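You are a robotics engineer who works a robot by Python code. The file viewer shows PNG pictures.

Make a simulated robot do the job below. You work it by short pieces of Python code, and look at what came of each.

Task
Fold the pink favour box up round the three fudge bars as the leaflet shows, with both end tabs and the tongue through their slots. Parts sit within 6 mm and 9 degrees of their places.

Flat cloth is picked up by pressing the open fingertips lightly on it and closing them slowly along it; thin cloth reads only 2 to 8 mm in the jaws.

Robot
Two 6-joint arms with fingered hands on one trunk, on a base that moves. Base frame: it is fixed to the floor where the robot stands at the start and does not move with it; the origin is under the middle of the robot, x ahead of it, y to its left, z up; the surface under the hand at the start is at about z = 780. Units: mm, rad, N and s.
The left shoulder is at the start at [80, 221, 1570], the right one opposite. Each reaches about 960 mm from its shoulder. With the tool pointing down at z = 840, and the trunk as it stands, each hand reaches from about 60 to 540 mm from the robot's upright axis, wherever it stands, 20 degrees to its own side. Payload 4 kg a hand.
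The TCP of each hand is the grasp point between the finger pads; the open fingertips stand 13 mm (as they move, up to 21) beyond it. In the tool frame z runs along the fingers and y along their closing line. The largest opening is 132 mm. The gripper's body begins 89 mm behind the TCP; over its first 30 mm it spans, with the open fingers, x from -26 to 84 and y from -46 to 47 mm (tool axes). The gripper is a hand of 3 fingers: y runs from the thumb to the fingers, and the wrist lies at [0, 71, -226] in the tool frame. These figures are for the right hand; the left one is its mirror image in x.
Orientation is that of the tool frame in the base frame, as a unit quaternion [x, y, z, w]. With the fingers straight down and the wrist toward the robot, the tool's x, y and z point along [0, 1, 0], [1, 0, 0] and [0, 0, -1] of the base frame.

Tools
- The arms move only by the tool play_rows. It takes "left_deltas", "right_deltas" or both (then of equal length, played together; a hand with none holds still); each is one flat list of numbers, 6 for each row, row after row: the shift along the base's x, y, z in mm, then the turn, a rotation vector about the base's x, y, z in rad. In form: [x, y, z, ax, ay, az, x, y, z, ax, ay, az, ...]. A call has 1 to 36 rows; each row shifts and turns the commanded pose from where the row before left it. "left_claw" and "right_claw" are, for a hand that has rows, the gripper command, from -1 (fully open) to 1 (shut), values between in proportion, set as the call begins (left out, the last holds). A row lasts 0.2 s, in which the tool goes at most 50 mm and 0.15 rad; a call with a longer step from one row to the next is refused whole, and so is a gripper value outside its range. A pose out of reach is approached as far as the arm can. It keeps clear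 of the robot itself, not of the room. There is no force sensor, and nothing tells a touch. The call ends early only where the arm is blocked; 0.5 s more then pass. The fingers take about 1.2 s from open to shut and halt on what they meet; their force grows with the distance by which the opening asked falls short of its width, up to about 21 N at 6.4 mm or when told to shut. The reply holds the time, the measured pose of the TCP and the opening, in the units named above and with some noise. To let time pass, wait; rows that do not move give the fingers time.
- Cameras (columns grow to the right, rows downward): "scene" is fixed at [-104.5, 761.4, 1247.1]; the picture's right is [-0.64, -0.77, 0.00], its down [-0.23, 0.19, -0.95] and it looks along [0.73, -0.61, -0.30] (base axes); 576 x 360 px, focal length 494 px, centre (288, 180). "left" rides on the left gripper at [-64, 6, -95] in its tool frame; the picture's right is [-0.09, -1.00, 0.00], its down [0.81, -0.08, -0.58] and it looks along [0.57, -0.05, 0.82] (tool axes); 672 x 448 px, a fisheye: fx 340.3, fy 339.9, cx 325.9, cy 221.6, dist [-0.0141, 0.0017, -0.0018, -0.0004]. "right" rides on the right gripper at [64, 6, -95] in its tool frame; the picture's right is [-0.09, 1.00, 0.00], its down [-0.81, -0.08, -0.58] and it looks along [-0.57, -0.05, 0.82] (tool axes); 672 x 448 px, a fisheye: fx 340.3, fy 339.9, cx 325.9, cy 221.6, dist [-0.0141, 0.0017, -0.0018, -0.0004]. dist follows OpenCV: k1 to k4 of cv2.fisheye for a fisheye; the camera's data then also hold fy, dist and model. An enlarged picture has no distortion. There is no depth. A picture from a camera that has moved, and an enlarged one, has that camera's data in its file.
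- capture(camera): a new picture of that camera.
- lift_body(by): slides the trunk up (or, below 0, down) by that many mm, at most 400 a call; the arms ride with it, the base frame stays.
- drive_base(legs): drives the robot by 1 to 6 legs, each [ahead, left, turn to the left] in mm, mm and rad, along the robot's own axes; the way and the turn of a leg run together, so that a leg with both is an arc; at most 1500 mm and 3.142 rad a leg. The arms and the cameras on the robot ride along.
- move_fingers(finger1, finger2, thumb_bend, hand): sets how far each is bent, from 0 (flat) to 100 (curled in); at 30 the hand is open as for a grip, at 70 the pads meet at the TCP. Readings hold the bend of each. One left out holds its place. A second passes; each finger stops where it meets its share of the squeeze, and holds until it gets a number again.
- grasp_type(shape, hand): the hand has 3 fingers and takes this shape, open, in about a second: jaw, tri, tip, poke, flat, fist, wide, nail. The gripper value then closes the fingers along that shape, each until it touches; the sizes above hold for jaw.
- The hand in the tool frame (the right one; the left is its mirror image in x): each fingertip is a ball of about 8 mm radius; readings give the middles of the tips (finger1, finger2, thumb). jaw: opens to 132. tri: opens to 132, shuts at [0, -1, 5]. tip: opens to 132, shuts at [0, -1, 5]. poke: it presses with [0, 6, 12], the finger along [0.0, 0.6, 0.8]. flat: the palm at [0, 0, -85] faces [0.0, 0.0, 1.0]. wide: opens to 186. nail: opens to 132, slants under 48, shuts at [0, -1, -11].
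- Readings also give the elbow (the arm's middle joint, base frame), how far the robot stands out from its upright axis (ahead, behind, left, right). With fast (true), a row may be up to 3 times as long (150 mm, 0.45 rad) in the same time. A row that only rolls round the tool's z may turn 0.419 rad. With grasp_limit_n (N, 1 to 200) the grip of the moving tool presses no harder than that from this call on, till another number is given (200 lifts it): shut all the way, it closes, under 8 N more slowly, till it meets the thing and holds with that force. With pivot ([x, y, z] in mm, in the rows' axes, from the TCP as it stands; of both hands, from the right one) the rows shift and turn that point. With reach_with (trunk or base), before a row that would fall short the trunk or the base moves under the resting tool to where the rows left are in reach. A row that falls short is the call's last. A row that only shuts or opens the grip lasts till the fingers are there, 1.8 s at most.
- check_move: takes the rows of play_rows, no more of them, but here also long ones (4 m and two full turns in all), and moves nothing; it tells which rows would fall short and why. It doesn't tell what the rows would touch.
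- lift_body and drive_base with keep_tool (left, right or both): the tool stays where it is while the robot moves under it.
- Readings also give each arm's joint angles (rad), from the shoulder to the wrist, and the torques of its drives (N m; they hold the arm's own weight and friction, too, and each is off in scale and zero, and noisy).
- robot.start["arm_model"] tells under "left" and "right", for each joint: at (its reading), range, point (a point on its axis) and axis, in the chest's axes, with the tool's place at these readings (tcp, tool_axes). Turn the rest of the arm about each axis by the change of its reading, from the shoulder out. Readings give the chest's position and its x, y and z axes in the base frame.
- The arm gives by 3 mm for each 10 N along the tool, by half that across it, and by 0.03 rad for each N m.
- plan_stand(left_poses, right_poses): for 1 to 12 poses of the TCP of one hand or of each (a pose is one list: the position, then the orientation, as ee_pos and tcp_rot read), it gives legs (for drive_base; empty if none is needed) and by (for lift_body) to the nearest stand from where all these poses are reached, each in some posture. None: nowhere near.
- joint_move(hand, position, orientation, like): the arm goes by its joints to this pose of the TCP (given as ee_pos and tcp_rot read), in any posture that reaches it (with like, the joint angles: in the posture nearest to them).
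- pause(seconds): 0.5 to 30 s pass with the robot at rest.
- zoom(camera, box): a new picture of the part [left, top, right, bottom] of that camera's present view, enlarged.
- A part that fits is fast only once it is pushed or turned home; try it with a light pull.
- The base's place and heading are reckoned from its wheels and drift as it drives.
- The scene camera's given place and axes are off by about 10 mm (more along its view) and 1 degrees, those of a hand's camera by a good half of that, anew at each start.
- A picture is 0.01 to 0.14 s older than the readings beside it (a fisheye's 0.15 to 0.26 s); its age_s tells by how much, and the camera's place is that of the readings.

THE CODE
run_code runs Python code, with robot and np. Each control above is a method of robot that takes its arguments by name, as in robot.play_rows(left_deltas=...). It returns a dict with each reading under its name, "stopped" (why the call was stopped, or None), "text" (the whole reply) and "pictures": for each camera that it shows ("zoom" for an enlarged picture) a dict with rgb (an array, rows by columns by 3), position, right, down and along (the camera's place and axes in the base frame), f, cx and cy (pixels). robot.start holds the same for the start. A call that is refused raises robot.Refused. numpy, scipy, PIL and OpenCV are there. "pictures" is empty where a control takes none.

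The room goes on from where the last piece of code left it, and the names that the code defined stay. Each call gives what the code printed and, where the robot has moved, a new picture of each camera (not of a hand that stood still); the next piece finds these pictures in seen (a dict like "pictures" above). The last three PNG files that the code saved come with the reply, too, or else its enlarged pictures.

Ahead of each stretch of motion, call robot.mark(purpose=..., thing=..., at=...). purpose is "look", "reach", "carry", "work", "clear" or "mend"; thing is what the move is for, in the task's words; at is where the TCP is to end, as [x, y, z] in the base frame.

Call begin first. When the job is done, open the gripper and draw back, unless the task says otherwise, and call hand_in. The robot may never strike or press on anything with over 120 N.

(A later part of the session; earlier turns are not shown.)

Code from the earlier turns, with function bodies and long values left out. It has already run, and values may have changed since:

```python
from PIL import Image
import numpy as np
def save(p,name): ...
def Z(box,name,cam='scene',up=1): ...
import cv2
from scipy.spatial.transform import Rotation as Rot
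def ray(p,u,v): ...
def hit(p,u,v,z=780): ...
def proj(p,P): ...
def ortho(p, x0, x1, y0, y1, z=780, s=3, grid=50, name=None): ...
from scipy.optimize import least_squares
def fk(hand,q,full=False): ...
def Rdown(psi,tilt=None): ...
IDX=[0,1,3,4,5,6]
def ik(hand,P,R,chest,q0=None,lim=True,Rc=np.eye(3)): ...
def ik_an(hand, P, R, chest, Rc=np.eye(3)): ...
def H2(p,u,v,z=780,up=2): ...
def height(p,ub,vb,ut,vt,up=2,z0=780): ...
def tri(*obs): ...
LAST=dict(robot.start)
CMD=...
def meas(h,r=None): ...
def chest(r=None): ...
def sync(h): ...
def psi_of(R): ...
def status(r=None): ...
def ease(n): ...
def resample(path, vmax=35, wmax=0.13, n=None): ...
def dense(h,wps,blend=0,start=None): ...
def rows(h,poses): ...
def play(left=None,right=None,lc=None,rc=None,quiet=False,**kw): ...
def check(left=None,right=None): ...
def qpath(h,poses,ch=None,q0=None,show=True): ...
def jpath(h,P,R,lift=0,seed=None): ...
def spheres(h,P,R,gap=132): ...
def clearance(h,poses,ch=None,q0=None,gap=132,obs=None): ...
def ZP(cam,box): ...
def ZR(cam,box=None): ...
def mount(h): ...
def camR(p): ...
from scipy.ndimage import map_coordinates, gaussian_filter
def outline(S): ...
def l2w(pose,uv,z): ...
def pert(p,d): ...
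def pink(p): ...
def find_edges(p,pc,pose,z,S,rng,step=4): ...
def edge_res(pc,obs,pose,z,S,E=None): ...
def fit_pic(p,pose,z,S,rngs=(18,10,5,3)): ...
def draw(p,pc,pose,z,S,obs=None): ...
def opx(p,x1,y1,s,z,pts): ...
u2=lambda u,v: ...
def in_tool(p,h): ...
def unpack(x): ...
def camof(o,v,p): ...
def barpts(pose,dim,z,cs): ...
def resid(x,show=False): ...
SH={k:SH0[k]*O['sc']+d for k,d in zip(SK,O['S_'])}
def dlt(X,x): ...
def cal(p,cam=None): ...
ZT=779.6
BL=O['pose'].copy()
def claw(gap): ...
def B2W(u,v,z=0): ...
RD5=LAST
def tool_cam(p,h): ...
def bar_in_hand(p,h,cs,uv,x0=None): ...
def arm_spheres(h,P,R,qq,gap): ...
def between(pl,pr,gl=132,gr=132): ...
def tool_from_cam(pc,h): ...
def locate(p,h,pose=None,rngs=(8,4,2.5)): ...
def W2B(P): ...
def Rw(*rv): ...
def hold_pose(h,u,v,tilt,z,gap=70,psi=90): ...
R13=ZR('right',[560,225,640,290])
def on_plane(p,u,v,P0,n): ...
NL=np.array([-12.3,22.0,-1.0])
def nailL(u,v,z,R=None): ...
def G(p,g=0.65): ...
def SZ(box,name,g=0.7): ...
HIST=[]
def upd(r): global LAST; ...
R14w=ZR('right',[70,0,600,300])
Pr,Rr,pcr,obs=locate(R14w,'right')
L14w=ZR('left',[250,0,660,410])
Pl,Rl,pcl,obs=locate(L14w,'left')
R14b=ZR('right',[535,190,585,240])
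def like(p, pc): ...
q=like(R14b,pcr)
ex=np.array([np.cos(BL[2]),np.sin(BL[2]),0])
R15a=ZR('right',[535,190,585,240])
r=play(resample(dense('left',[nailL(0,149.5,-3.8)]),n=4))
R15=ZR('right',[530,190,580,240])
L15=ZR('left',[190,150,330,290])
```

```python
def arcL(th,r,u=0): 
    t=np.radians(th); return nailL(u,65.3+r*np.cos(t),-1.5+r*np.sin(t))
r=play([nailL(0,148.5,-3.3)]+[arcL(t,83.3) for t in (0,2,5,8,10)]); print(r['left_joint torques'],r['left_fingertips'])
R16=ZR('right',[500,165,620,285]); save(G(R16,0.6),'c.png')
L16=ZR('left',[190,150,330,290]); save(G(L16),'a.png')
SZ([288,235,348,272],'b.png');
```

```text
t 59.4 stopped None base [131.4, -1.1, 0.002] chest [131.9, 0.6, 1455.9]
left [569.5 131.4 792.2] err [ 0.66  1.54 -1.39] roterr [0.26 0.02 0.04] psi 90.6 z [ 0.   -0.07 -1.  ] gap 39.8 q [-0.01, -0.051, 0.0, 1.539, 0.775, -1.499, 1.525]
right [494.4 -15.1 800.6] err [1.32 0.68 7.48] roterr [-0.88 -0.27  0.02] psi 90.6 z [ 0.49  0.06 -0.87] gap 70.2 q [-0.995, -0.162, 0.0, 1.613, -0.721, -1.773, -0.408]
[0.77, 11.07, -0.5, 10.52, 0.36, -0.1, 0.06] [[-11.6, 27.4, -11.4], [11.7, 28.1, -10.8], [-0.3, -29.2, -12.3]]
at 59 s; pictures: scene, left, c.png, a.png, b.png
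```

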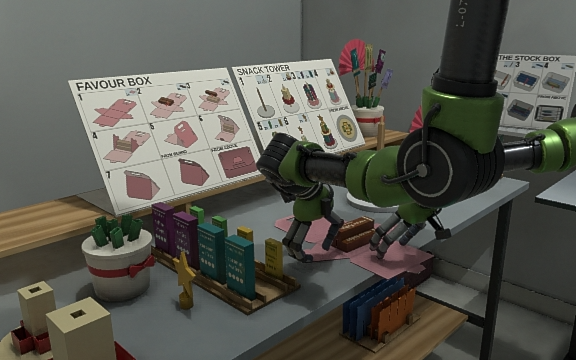

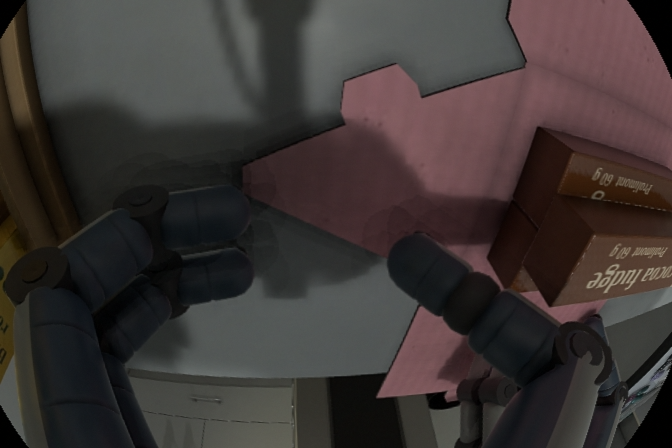

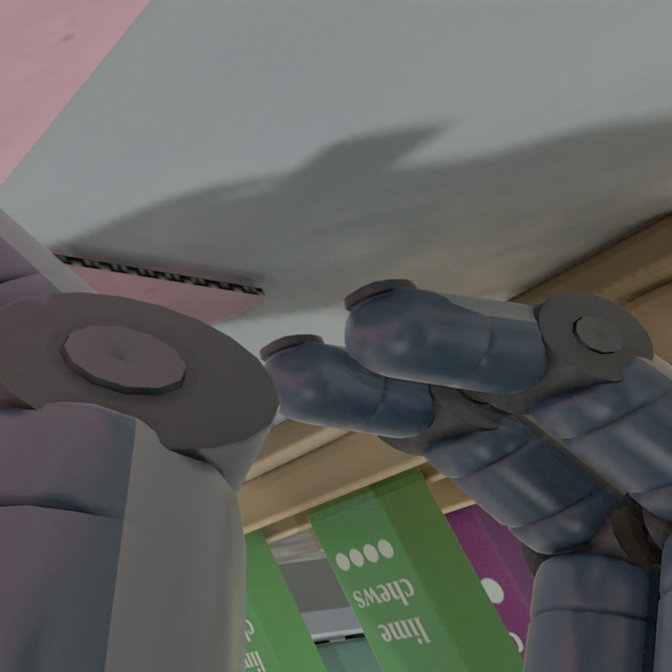

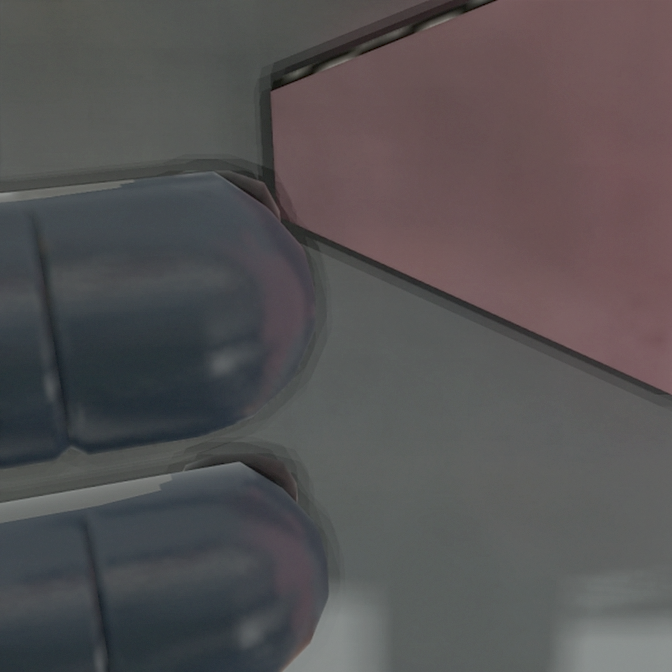

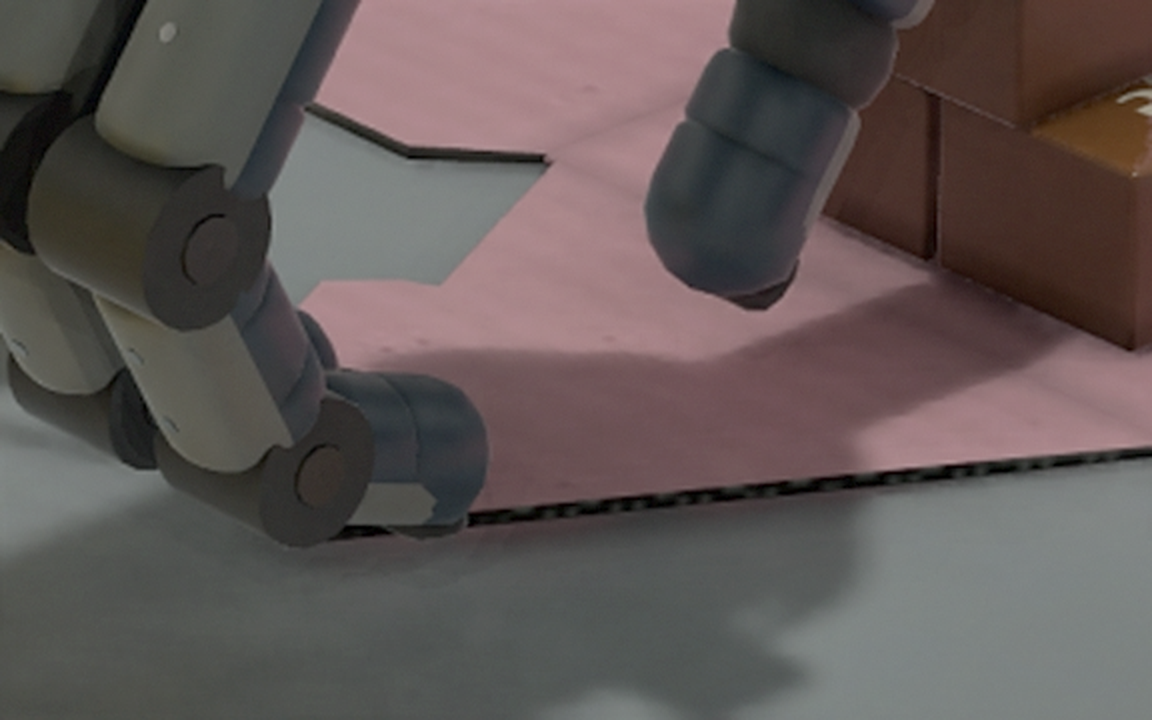

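```python
TH=1.7; HZ=TH/2
def panel_pts(pan,uv,zl,A):
    # uv flat coords, zl height in the card (0 underside, TH inner face); A: angles in deg
    P=np.c_[np.atleast_2d(np.array(uv,float)),np.full(len(np.atleast_2d(uv)),zl)]
    def rot(P,p0,ax,a): return Rot.from_rotvec(np.radians(a)*np.array(ax,float)).apply(P-p0)+p0
    if pan=='tongue': P=rot(P,np.array([-SH['uf'],0,HZ]),[0,1,0],A['tongue']); pan='front'
    if pan=='front': P=rot(P,np.array([-SH['a'],0,HZ]),[0,1,0],A['front'])
    if pan=='back': P=rot(P,np.array([SH['a'],0,HZ]),[0,-1,0],A['back'])
    if pan=='L': P=rot(P,np.array([0,SH['b'],HZ]),[1,0,0],A['L'])
    if pan=='R': P=rot(P,np.array([0,-SH['b'],HZ]),[-1,0,0],A['R'])
    return P
def toW(P,pose): 
    W=l2w(pose,P[:,:2],0); W[:,2]=ZT+P[:,2]; return W
ANG=dict(L=0,R=0,back=0,front=0,tongue=0)
def overlay(p,pc,A=None,pose=None,up=1,g=0.7,pans=None,both=True):
    A=A or ANG; pose=BL if pose is None else pose
    im=np.array(Image.fromarray(G(p,g)).resize((p['rgb'].shape[1]*up,p['rgb'].shape[0]*up),Image.LANCZOS))
    for pan,a,b in outline(SH):
        if pans and pan not in pans: continue
        for zl,col in ((TH,(0,255,0)),(0,(0,200,255)))[:2 if both else 1]:
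            W=toW(panel_pts(pan,[a,b],zl,A),pose)
            if ((W-pc['position'])@pc['along']).min()<5: continue
            x=(proj(pc,W)+.5)*up-.5
            if np.abs(x).max()>1e5: continue
            cv2.line(im,tuple((x[0]*16).astype(int).tolist()),tuple((x[1]*16).astype(int).tolist()),col,1,cv2.LINE_AA,4)
    return im
def edge_res3(pc,obs,pose,A,zl=TH):
    E=outline(SH); k=obs[:,0].astype(int); ks=sorted(set(k)); XY={j:proj(pc,toW(panel_pts(E[j][0],E[j][1:],zl,A),pose)) for j in ks}
    a=np.array([XY[j][0] for j in k]); d=np.array([XY[j][1] for j in k])-a; w=obs[:,1:]-a
    return (d[:,0]*w[:,1]-d[:,1]*w[:,0])/np.linalg.norm(d,axis=1)
def fit_flat(ps,free=('L',),pose=None):
    pose=(BL if pose is None else pose).copy(); A=dict(ANG)
    OB=[(pc,find_edges(p,pc,pose,ZT+1.8,SH,rng)) for p,pc,rng in ps]
    def f(x):
        A.update(dict(zip(free,x[3:]))); return np.concatenate([edge_res3(pc,o,x[:3],A,1.8) for pc,o in OB])
    s=least_squares(f,np.r_[pose,[ANG[k] for k in free]],loss='cauchy',f_scale=0.5,x_scale=[1,1,.01]+[1]*len(free)); f(s.x)
    print('pose',s.x[:2],'yaw %.2f'%np.degrees(s.x[2]),dict(zip(free,np.round(s.x[3:],1))),'n',len(s.fun),'med %.2f'%np.median(np.abs(s.fun))); return s.x[:3],A
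S16=ZR('scene',[268,200,440,290]); S16b=ZR('scene',[288,225,358,272])
pose,A=fit_flat([(S16,cal(S16),4),(S16b,cal(S16b),10)]); print(BL,np.degrees(BL[2]))
save(overlay(S16b,cal(S16b),ANG,up=2),'a.png'); save(overlay(S16,cal(S16),A,pose,up=2,both=False),'b.png')
q=like(R16,pcr); print(W2B(on_plane(q,264,291,B2W(-4.8,0),ex)),W2B(on_plane(q,262,356,B2W(0,0),ex)))
```

```text
pose [581.88   5.53] yaw 0.59 {'L': np.float64(1.4)} n 180 med 0.24
[581.91   5.65   0.01] 0.536257121525532
[ -4.8  152.4    2.66] [ -0.   149.9   14.33]
at 59 s; pictures: a.png, b.png
```

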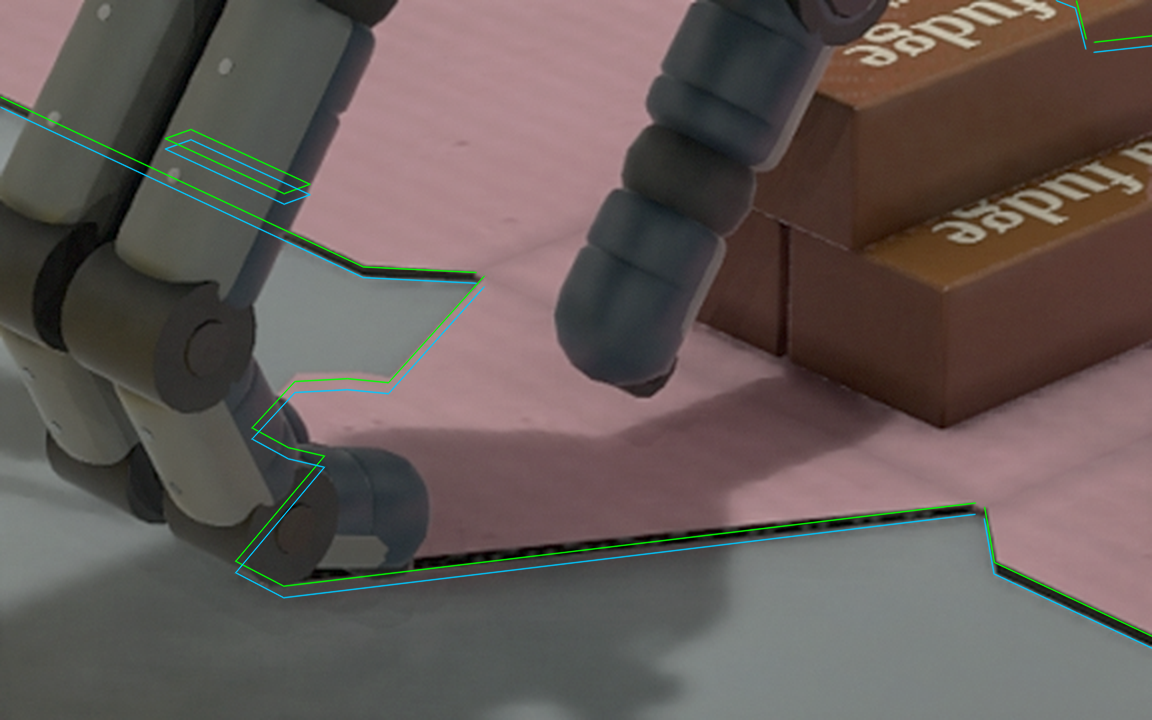

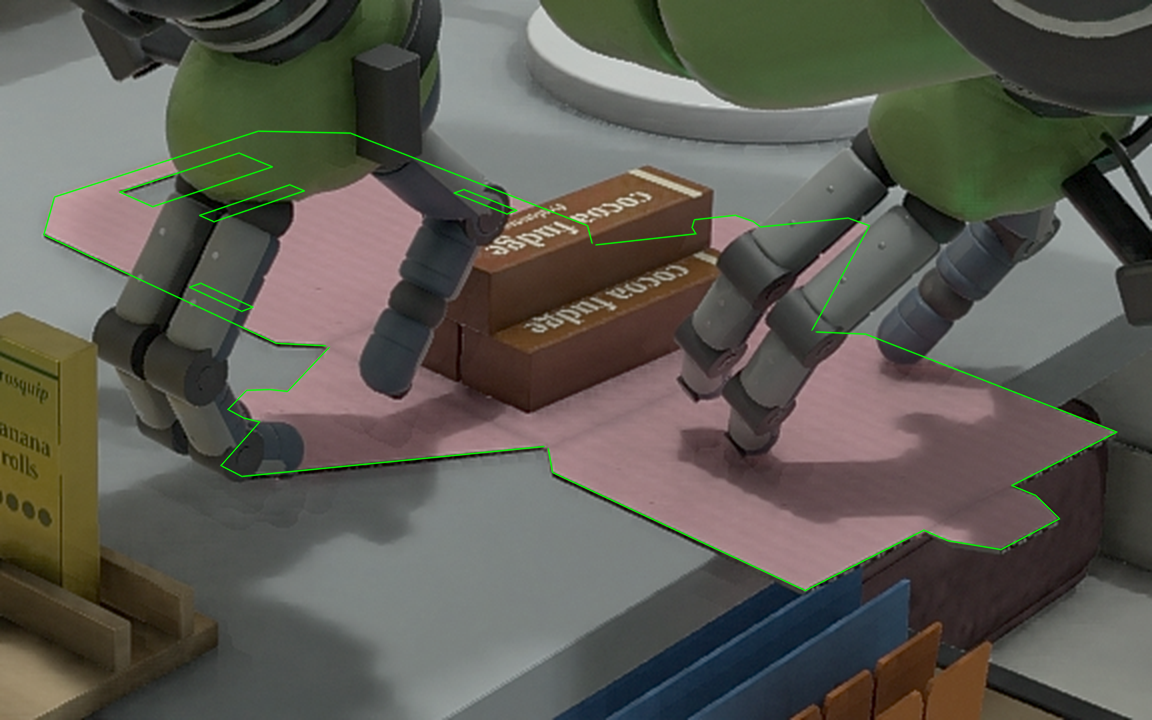

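```python
robot.mark(purpose='mend',thing='left end flap',at=list(B2W(-12.3,123,0)))
play(resample(dense('left',[nailL(0,156,9),nailL(0,156,-2.3)]),vmax=7),quiet=True)
r=play(resample(dense('left',[nailL(0,145.5,-2.5)]),n=4)); print(r['left_joint torques'],r['left_fingertips'])
R17a=ZR('right',[530,190,580,240])
robot.mark(purpose='work',thing='left end flap',at=list(B2W(-12.3,117,30)))
r=play([arcL(t,80.3) for t in (1,4,8,13,18,22)]); print(r['left_joint torques'],r['left_fingertips'])
R17=ZR('right',[500,185,620,305]); save(np.hstack([G(R17a,0.6),G(R17,0.6)]),'c.png')
L17=ZR('left',[190,150,330,290]); save(G(L17),'a.png')
S17=SZ([288,228,358,272],'b.png');
```

```text
t 62.0 stopped None base [131.4, -1.0, 0.002] chest [130.6, 1.9, 1454.9]
left [570.1 131.4 780.3] err [1.25 3.38 2.17] roterr [ 0.49 -0.2   0.16] psi 90.7 z [ 0.   -0.07 -1.  ] gap 40.9 q [-0.017, -0.044, 0.0, 1.492, 0.773, -1.463, 1.503]
right [494.4 -14.7 800.6] err [1.32 1.08 7.48] roterr [-1.   -0.27 -0.01] psi 90.5 z [ 0.49  0.06 -0.87] gap 70.3 q [-0.995, -0.161, 0.0, 1.609, -0.721, -1.775, -0.407]
[-0.58, 8.45, 0.35, 8.62, 0.75, 0.09, -0.12] [[-11.0, 31.4, -11.2], [11.7, 28.1, -10.8], [-0.3, -29.2, -12.3]]
t 63.9 stopped None base [131.4, -1.0, 0.002] chest [132.6, 3.5, 1455.6]
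left [570.3 126.4 809.1] err [ 1.39  4.13 -0.11] roterr [ 0.37 -0.2   0.16] psi 90.7 z [ 0.   -0.07 -1.  ] gap 40.1 q [-0.03, -0.058, 0.0, 1.595, 0.768, -1.517, 1.576]
right [494.5 -14.6 800.4] err [1.42 1.18 7.28] roterr [-1.11 -0.27 -0.03] psi 90.5 z [ 0.49  0.06 -0.87] gap 70.3 q [-0.995, -0.162, 0.0, 1.611, -0.721, -1.775, -0.405]
[-2.01, 9.21, -0.44, 9.79, 1.41, -0.15, 0.21] [[-11.7, 28.4, -11.5], [11.7, 28.1, -10.8], [-0.3, -29.2, -12.3]]
at 64 s; pictures: scene, left, c.png, a.png, b.png
```

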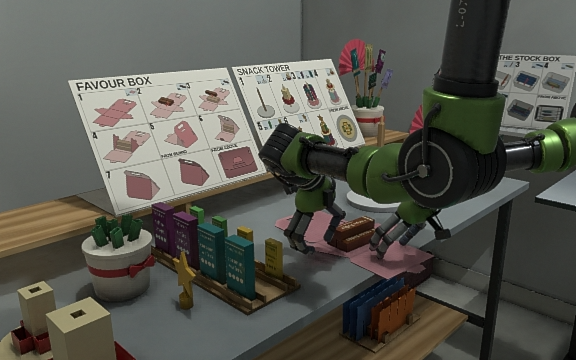

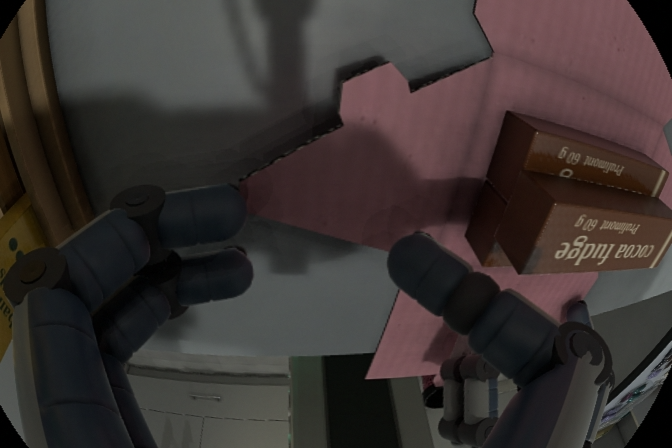

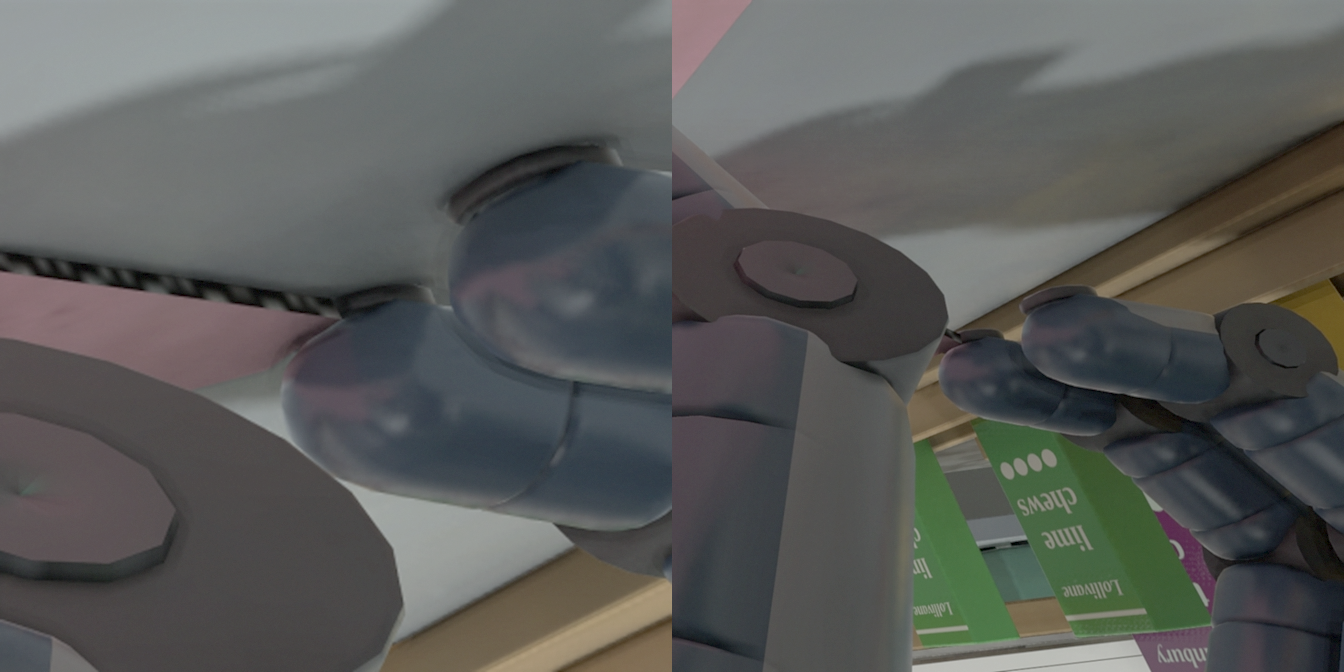

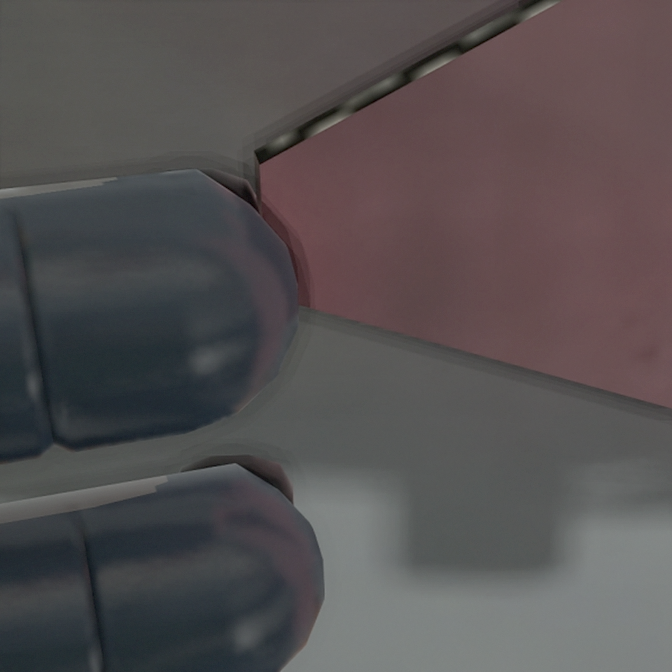

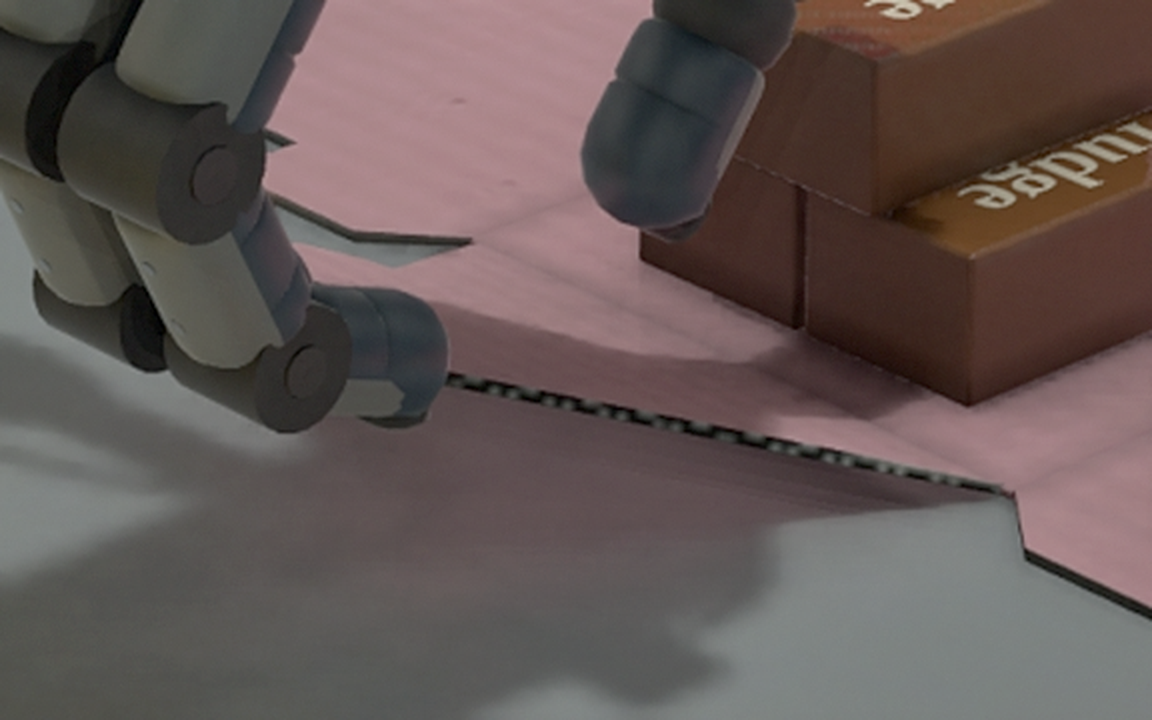

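```python
robot.mark(purpose='work',thing='left end flap',at=list(B2W(-12.3,42,82)))
pl=[arcL(t,r_) for t,r_ in zip((27,34,42,50,58,66,74,81,87,91,93),(80.8,81.3,81.8,82.3,82.8,83.3,83.8,84.3,84.7,85,85))]
between(pl,[tuple(CMD['right'])],45,70)
r=play(pl); print(r['left_joint torques'],r['left_fingertips'])
L18=ZR('left',[190,100,430,340]); save(G(L18),'a.png')
S18=SZ([290,200,400,270],'b.png')
R18=ZR('right',[380,150,640,410]); save(G(R18),'c.png')
```

```text
between arms [67, 67, 67, 66, 64, 64, 62, 57, 54, 51, 50]
t 66.7 stopped None base [131.3, -1.1, 0.002] chest [131.0, 0.1, 1454.8]
left [571.1  44.6 866.9] err [1.45 1.22 2.89] roterr [ 0.26 -0.09  0.16] psi 90.7 z [ 0.   -0.07 -1.  ] gap 39.9 q [-0.25, -0.033, 0.0, 1.735, 0.742, -1.487, 1.847]
right [494.4 -15.2 800.3] err [1.32 0.58 7.18] roterr [-1.02 -0.38  0.1 ] psi 90.6 z [ 0.5   0.06 -0.87] gap 69.4 q [-0.995, -0.162, 0.0, 1.611, -0.721, -1.773, -0.407]
[0.49, 9.35, 0.45, 8.58, 0.18, 0.21, -0.11] [[-12.1, 28.2, -11.0], [11.7, 28.1, -10.8], [-0.3, -29.2, -12.3]]
at 67 s; pictures: scene, left, a.png, b.png, c.png
```

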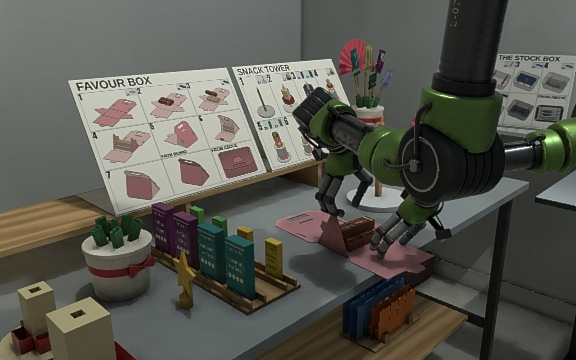

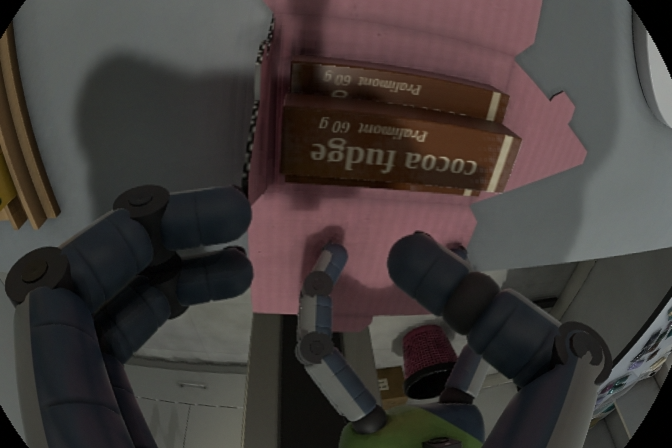

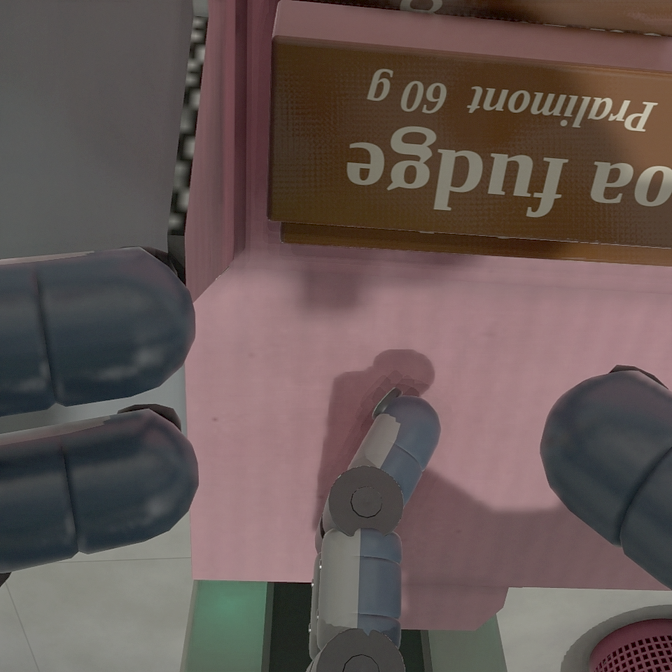

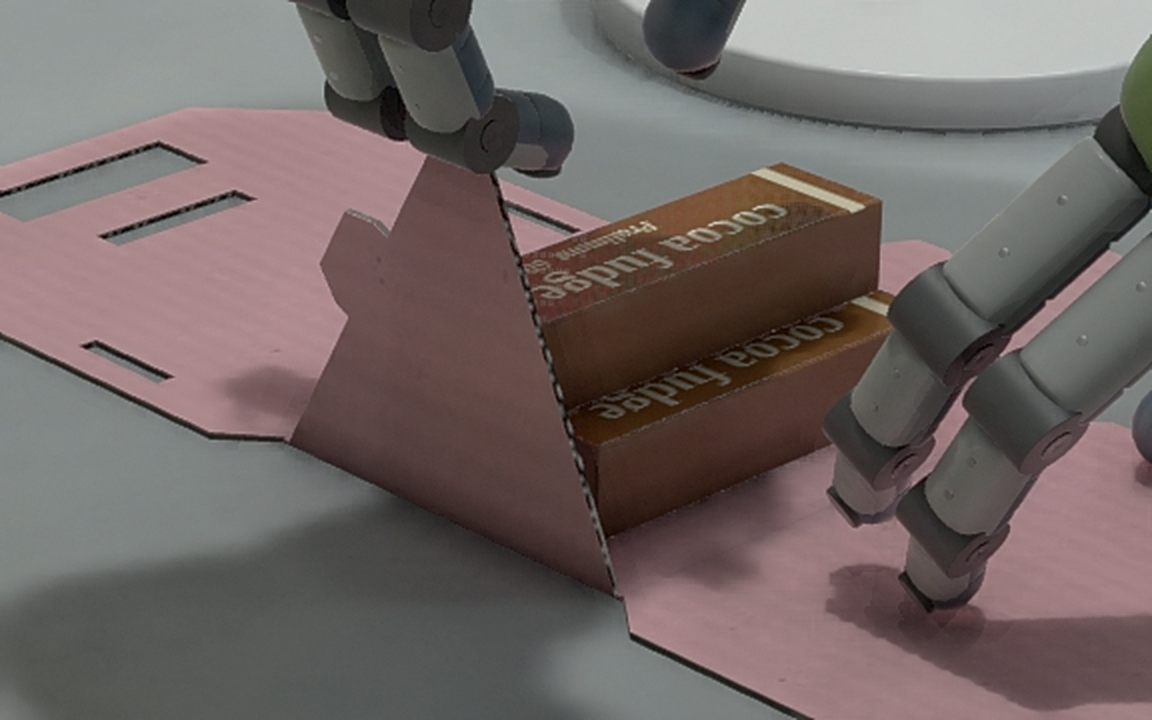

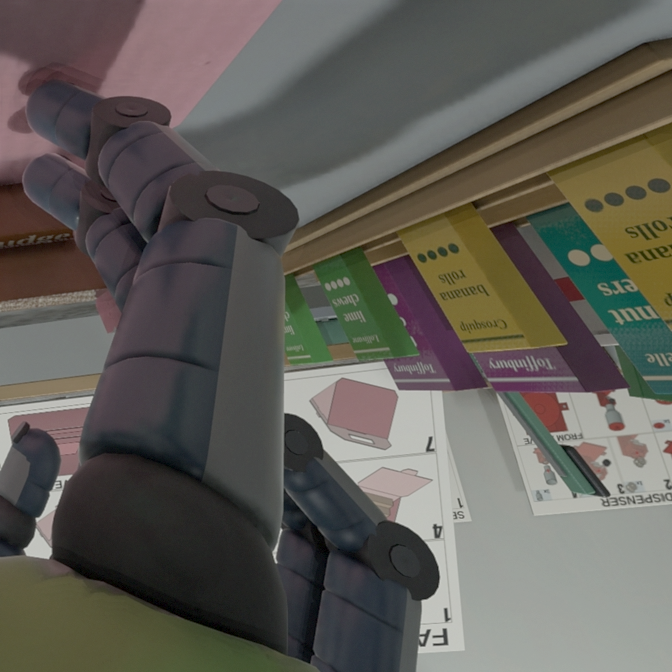

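```python
def gradimg(p):
    if '_g' not in p:
        a=p['rgb'].astype(float); p['_g']=[gaussian_filter(a[...,c],0.8) for c in range(3)]
    return p['_g']
def escore(p,pc,pan,zl,A,pose,sel=None,cap=25):
    g=gradimg(p); pts=[];ns=[]
    for k,(pn,a,b) in enumerate(outline(SH)):
        if pn!=pan or (sel and not sel(a,b)): continue
        a=np.array(a);b=np.array(b);L=np.linalg.norm(b-a); n=max(2,int(L/1.5)); uv=a+np.outer(np.linspace(.1,.9,n),b-a)
        X=proj(pc,toW(panel_pts(pan,uv,zl,A),pose)); t=X[-1]-X[0]; t/=np.linalg.norm(t)+1e-9; pts.append(X); ns.append(np.tile([t[1],-t[0]],(n,1)))
    X=np.vstack(pts);N=np.vstack(ns); f=lambda Y:np.stack([map_coordinates(c,[Y[:,1],Y[:,0]],order=1,mode='nearest') for c in g],1)
    d=np.linalg.norm(f(X+0.8*N)-f(X-0.8*N),axis=1); return np.mean(cap*np.tanh(d/cap))
def scan(p,pc,pan,zl,lo,hi,A=None,pose=None,sel=None,step=0.2):
    A=dict(A or ANG); pose=BL if pose is None else pose; an=np.arange(lo,hi,step); sc=[]
    for a in an: A[pan]=a; sc.append(escore(p,pc,pan,zl,A,pose,sel))
    sc=np.array(sc); pk=[i for i in range(1,len(sc)-1) if sc[i]>=sc[i-1] and sc[i]>=sc[i+1]]; pk=sorted(pk,key=lambda i:-sc[i])[:3]
    print(pan,'zl',zl,[(round(float(an[i]),1),round(float(sc[i]),1)) for i in pk]); return an[pk[0]]
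a=scan(S18,cal(S18),'L',0,80,100); ANG['L']=a
save(overlay(S18,cal(S18),ANG,up=2),'a.png')
L18w=ZR('left',[200,0,600,330]); Pl,Rl,pcl,obs=locate(L18w,'left'); scan(L18w,pcl,'L',0,80,100); scan(L18w,pcl,'L',TH,80,100); print('nail',W2B(Pl+Rl@NL))
r=play([nailL(0,62,85.5),nailL(0,68,85),nailL(0,76,84.5),nailL(0,83,84),nailL(0,87,83)])
S19=ZR('scene',[290,200,400,270]); a=scan(S19,cal(S19),'L',0,60,100); ANG['L']=a
save(overlay(S19,cal(S19),ANG,up=2),'b.png')
L19=ZR('left',[200,0,600,330]); save(G(L19),'c.png')
```

```text
L zl 0 [(91.8, 17.6), (92.4, 17.2), (97.2, 6.2)]
left n 134 rms 0.31 tool by blank [568.63  45.07 866.12] psi 91.12 z [0.0049, -0.0728, -0.9973]  measured [571.1  44.6 866.9]
L zl 0 [(92.6, 14.6), (91.0, 10.8), (94.4, 9.8)]
L zl 1.7 [(91.2, 20.0), (94.4, 6.6), (86.2, 5.6)]
nail [-0.83 61.69 85.95]
t 68.4 stopped None base [131.4, -1.1, 0.002] chest [132.4, 0.9, 1455.6]
left [570.2  71.3 863.9] err [0.8  1.78 0.27] roterr [0.14 0.14 0.03] psi 90.6 z [-0.   -0.08 -1.  ] gap 39.9 q [-0.176, -0.049, 0.0, 1.745, 0.759, -1.534, 1.791]
right [494.5 -15.  800.1] err [1.42 0.78 6.98] roterr [-1.02 -0.27  0.1 ] psi 90.6 z [ 0.49  0.06 -0.87] gap 69.4 q [-0.995, -0.164, 0.0, 1.613, -0.719, -1.773, -0.408]
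L zl 0 [(67.2, 6.2), (64.8, 6.1), (66.4, 5.7)]
at 68 s; pictures: scene, left, a.png, b.png, c.png
```

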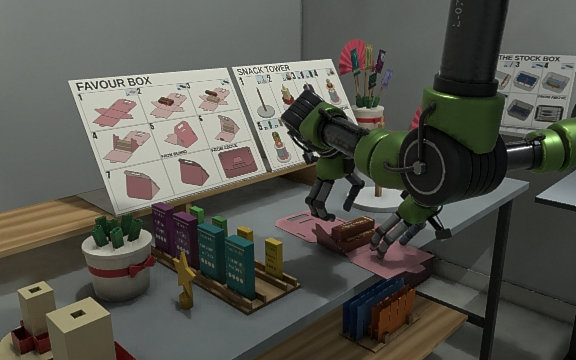

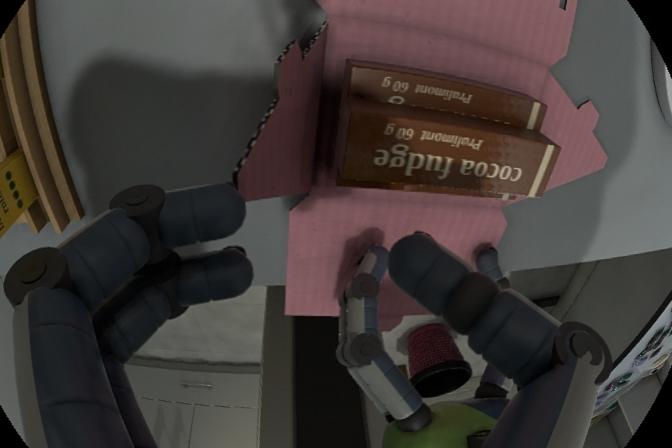

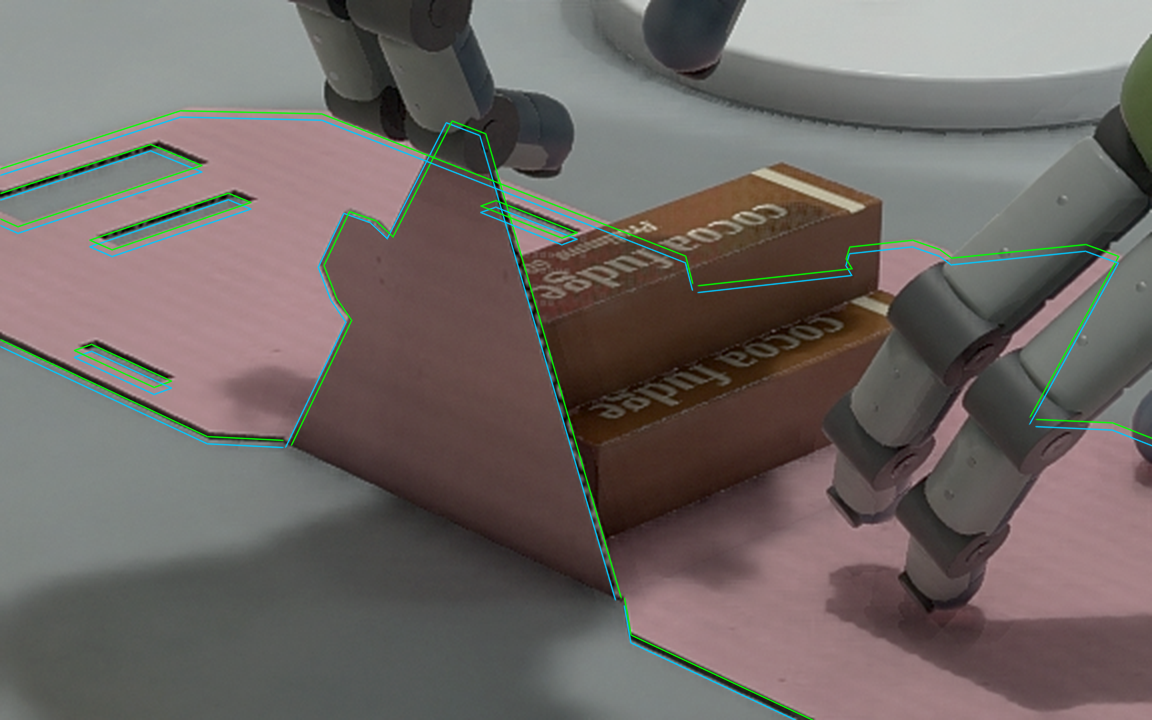

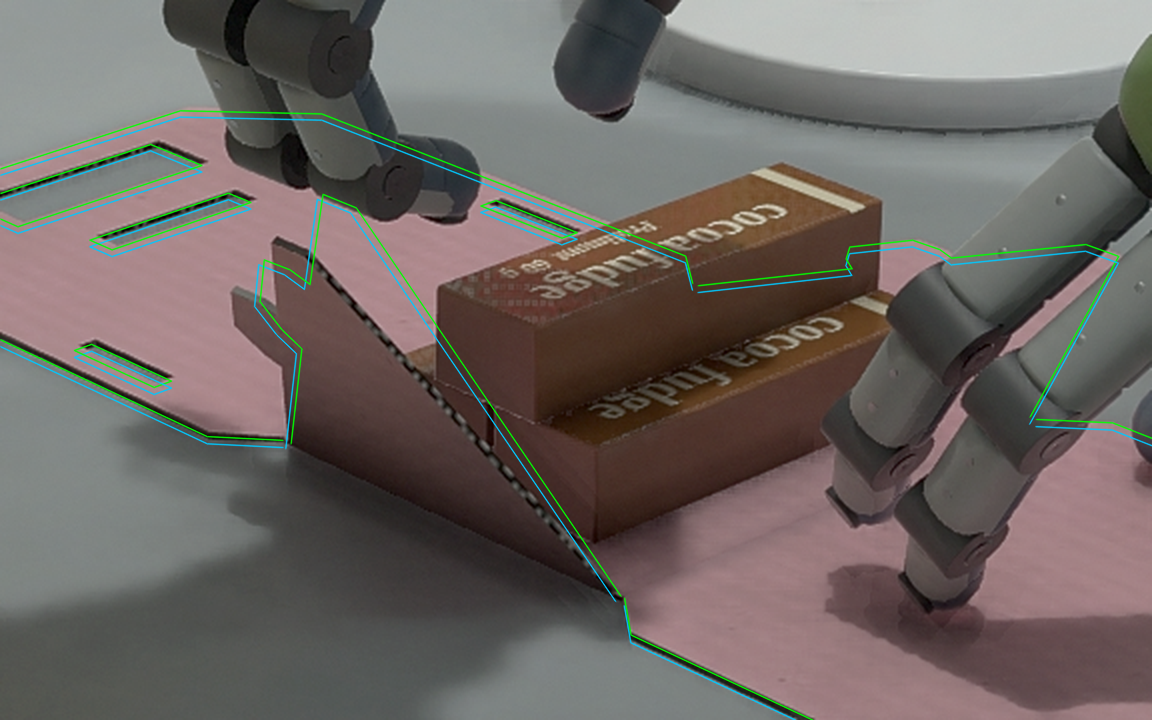

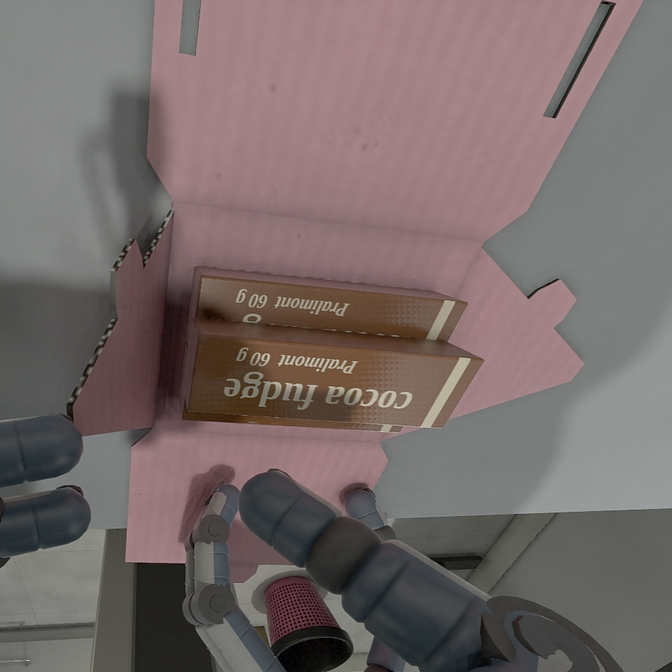

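```python
ANG['L']=scan(S19,cal(S19),'L',0,45,70)
Pl,Rl,pcl,obs=locate(L19,'left'); scan(L19,pcl,'L',TH,45,70)
Pm,Rm=meas('left'); Pm=(Pm+Pl)/2
p=SZ([336,192,366,216],'a.png'); pT=p
R19=ZR('right',[330,330,450,440]); save(G(R19),'b.png')
R19c=ZR('right',[150,180,260,290])
def show_ik(h,name,P,R,seed,ch=None):
    c,Rc=chest(); q,e=ik(h,P,R,c if ch is None else np.array(ch,float),seed,Rc=Rc); print(h,name,np.round(P),'err %.1f'%e,q[IDX]); return q
ql=np.array(LAST['left_joint angles']); qr=np.array(LAST['right_joint angles'])
for t in (35,45,55):
    show_ik('left','hold %d'%t,*hold_pose('left',-92,22,t,10),ql); show_ik('left','flaps %d'%t,B2W(-12,0,53),Rw(0,-t,0)@Rdown(90),ql)
show_ik('right','Rflap',B2W(0,-130,8),Rw(20,0,0)@Rdown(90),qr); show_ik('right','Rflap end',B2W(0,-30,95),Rw(20,0,0)@Rdown(90),qr)
for dz in (0,-60,-100):
    ch=chest()[0]+[0,0,dz]; print(dz)
    show_ik('right','back',B2W(190,0,8),Rw(0,20,0)@Rdown(180),[-.4,.6,0,.6,-.4,-.6,-2.4],ch); show_ik('right','back end',B2W(-48,0,140),Rw(0,-10,0)@Rdown(180),[-.4,.6,0,.6,-.4,-.6,-2.4],ch)
    show_ik('left','flaps',B2W(-12,0,53),Rw(0,-50,0)@Rdown(90),ql,ch);show_ik('right','Rflap end',B2W(0,-30,95),Rw(20,0,0)@Rdown(90),qr,ch)
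```

```text
L zl 0 [(58.4, 18.4), (59.4, 16.9), (67.2, 6.2)]
left n 138 rms 0.25 tool by blank [567.82  71.   864.15] psi 91.11 z [0.0016, -0.0766, -0.997]  measured [570.2  71.3 863.9]
L zl 1.7 [(65.0, 4.0), (55.8, 3.2), (55.4, 3.2)]
left hold 35 [492.  26. 797.] err 0.0 [-0.74 -0.41  1.77  0.24 -0.57  1.92]
left flaps 35 [570.   6. 833.] err 0.0 [-0.56 -0.27  1.75  0.51 -0.7   1.64]
left hold 45 [491.  26. 797.] err 0.0 [-0.86 -0.44  1.72 -0.1  -0.37  2.18]
left flaps 45 [570.   6. 833.] err 0.0 [-0.62 -0.32  1.72  0.49 -0.46  1.57]
left hold 55 [489.  26. 797.] err 0.0 [-0.98 -0.45  1.63 -0.87 -0.26  2.88]
left flaps 55 [570.   6. 833.] err 0.0 [-0.69 -0.34  1.64  0.5  -0.21  1.46]
right Rflap [ 583. -124.  788.] err 0.0 [-0.22  0.02  1.49 -0.34 -1.59 -1.34]
right Rflap end [582. -24. 875.] err 0.0 [-0.46  0.1   1.65 -0.33 -1.9  -1.19]
0
right back [772.   7. 788.] err 24.1 [-0.38  0.84  0.21 -0.21 -0.66 -2.62]
right back end [534.   5. 920.] err 0.0 [-0.81 -0.17  2.   -0.63 -1.21 -2.3 ]
left flaps [570.   6. 833.] err 0.0 [-0.66 -0.33  1.68  0.48 -0.34  1.52]
right Rflap end [582. -24. 875.] err 0.0 [-0.46  0.1   1.65 -0.33 -1.9  -1.19]
-60
right back [772.   7. 788.] err 0.5 [-0.38  0.93  0.21 -0.17 -0.82 -2.66]
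right back end [534.   5. 920.] err 0.0 [-0.8  -0.14  2.14 -0.6  -1.36 -2.41]
left flaps [570.   6. 833.] err 0.0 [-0.66 -0.37  1.89  0.33 -0.49  1.68]
right Rflap end [582. -24. 875.] err 9.5 [-0.45  0.1   1.81 -0.34 -2.01 -1.26]
-100
right back [772.   7. 788.] err 0.0 [-0.38  0.75  0.67 -0.14 -1.11 -2.72]
right back end [534.   5. 920.] err 0.0 [-0.8  -0.09  2.22 -0.59 -1.47 -2.48]
left flaps [570.   6. 833.] err 0.0 [-0.66 -0.38  2.02  0.28 -0.6   1.75]
right Rflap end [582. -24. 875.] err 29.0 [-0.44  0.08  1.93 -0.34 -2.01 -1.3 ]
at 68 s; pictures: a.png, b.png
```

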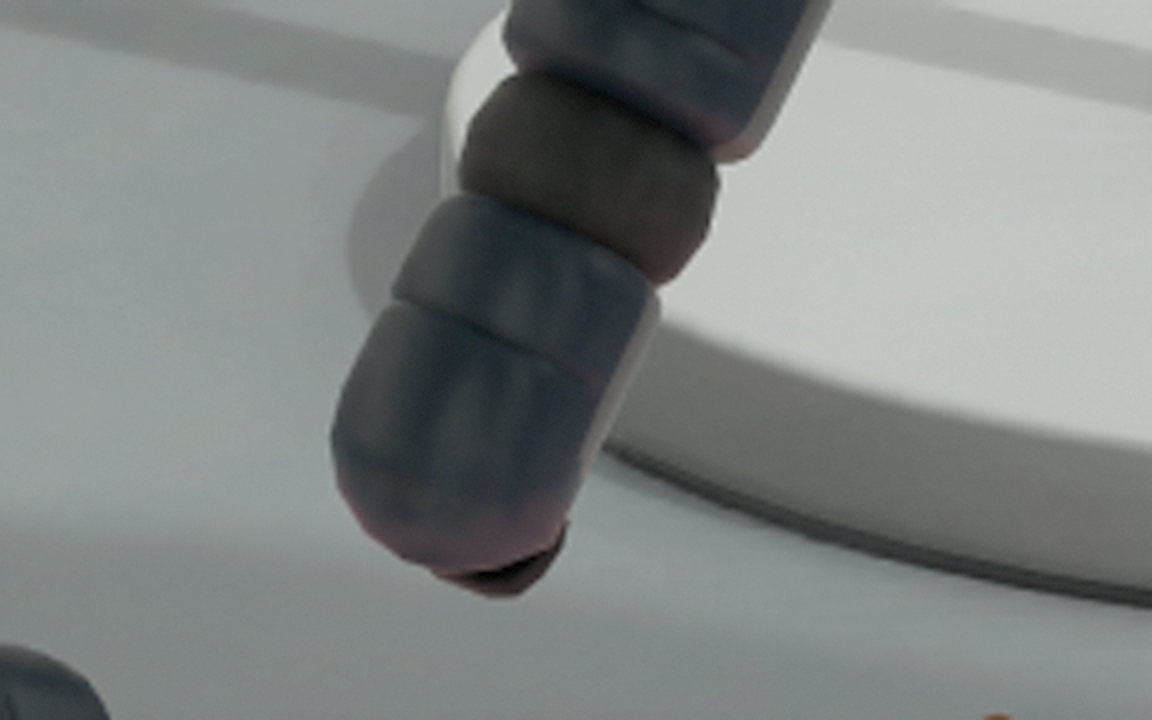

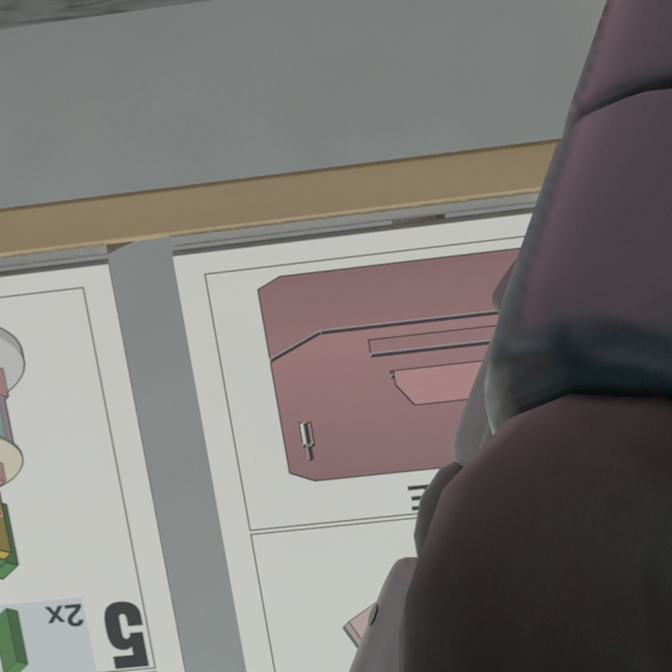

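```python
q=cal(pT)
for nm,uv,xx in [('knuckle c',(590,178),0),('tip c',(457,450),0),('nail front far',(432,571),-3),('nail lowest',(497,597),3),('nail back',(566,522),5)]:
    X=on_plane(q,*u2(*uv),Pm+Rm@[xx,0,0],Rm[:,0]); print(nm,Rm.T@(X-Pm))
Pm13=(np.array([581.5,143.6,811.6])+np.array([579.87,142,814.02]))/2; Rm13=Rdown(90.6); q=cal(R13)
pp=ZR('left',[380,215,470,305]); save(G(pp,0.55),'a.png')
for dz in (0,-60,-90):
    ch=chest()[0]+[0,0,dz]; print(dz)
    show_ik('left','Rflap',B2W(0,-128,8),Rw(22,0,0)@Rdown(90),ql,ch); show_ik('left','Rflap end',B2W(0,-25,95),Rw(22,0,0)@Rdown(90),ql,ch)
    for ps in (150,165,180): show_ik('left','back %d'%ps,B2W(188,0,8),Rw(0,0,ps-180)@Rw(0,22,0)@Rdown(180),[-.4,.6,0,.6,.3,-.8,2.6],ch)
    show_ik('left','back 100',B2W(-5,0,165),Rw(0,0,-40)@Rw(0,22,0)@Rdown(180),[-.4,.6,0,.6,.3,-.8,2.6],ch)
    for t in (30,50): show_ik('right','hold %d'%t,*hold_pose('right',-92,-20,t,10),qr,ch)
    show_ik('right','flaps',B2W(-12,0,53),Rw(0,-50,0)@Rdown(90),qr,ch)
```

```text
knuckle c [ -0.   -43.83 -26.51]
tip c [ -0.   -29.63 -10.33]
nail front far [ -3.   -29.89  -0.06]
nail lowest [  3.   -30.13   0.26]
nail back [  5.   -35.22  -4.38]
0
left Rflap [ 583. -122.  788.] err 0.0 [-0.77  0.45  0.91  0.25 -1.14  2.26]
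left Rflap end [582. -19. 875.] err 0.0 [-0.61  0.2   1.52  0.26 -1.54  2.19]
left back 150 [770.   7. 788.] err 25.4 [-0.37  0.84  0.21  0.08 -0.66  2.93]
left back 165 [770.   7. 788.] err 37.0 [-0.32  0.9   0.09  0.18 -0.58  3.  ]
left back 180 [770.   7. 788.] err 62.8 [-0.26  0.9   0.03  0.35 -0.51  3.  ]
left back 100 [577.   6. 945.] err 0.0 [-0.54  0.2   1.72  0.05 -1.62  2.99]
right hold 30 [493. -16. 797.] err 0.0 [-0.98 -0.16  1.61 -0.71 -1.75 -0.41]
right hold 50 [490. -16. 797.] err 0.0 [-1.17 -0.21  1.5  -0.88 -1.7   0.03]
right flaps [570.   6. 833.] err 0.0 [-1.   -0.04  1.42 -1.01 -1.7  -0.2 ]
-60
left Rflap [ 583. -122.  788.] err 0.0 [-0.77  0.4   1.16  0.23 -1.34  2.31]
left Rflap end [582. -19. 875.] err 0.0 [-0.61  0.22  1.67  0.26 -1.7   2.24]
left back 150 [770.   7. 788.] err 2.1 [-0.37  0.93  0.21  0.07 -0.82  2.95]
left back 165 [770.   7. 788.] err 29.2 [-0.32  1.    0.03  0.17 -0.71  3.  ]
left back 180 [770.   7. 788.] err 64.1 [-0.25  0.99  0.03  0.32 -0.68  3.  ]
left back 100 [577.   6. 945.] err 0.0 [-0.54  0.25  1.84  0.05 -1.78  3.  ]
right hold 30 [493. -16. 797.] err 0.0 [-0.98 -0.19  1.8  -0.74 -1.88 -0.53]
right hold 50 [490. -16. 797.] err 0.0 [-1.17 -0.26  1.72 -0.91 -1.81 -0.11]
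right flaps [570.   6. 833.] err 0.0 [-1.   -0.07  1.63 -1.04 -1.8  -0.35]
-90
left Rflap [ 583. -122.  788.] err 0.0 [-0.77  0.39  1.26  0.23 -1.43  2.33]
left Rflap end [582. -19. 875.] err 0.0 [-0.61  0.24  1.73  0.27 -1.78  2.26]
left back 150 [770.   7. 788.] err 0.0 [-0.37  0.79  0.58  0.06 -1.06  2.97]
left back 165 [770.   7. 788.] err 31.4 [-0.32  1.05  0.03  0.16 -0.79  3.  ]
left back 180 [770.   7. 788.] err 67.8 [-0.25  1.03  0.03  0.31 -0.76  3.  ]
left back 100 [577.   6. 945.] err 0.1 [-0.54  0.29  1.88  0.05 -1.86  3.  ]
right hold 30 [493. -16. 797.] err 0.0 [-0.98 -0.19  1.89 -0.76 -1.94 -0.59]
right hold 50 [490. -16. 797.] err 0.0 [-1.16 -0.27  1.82 -0.93 -1.86 -0.18]
right flaps [570.   6. 833.] err 0.0 [-1.   -0.08  1.73 -1.06 -1.84 -0.43]
at 68 s; pictures: a.png
```

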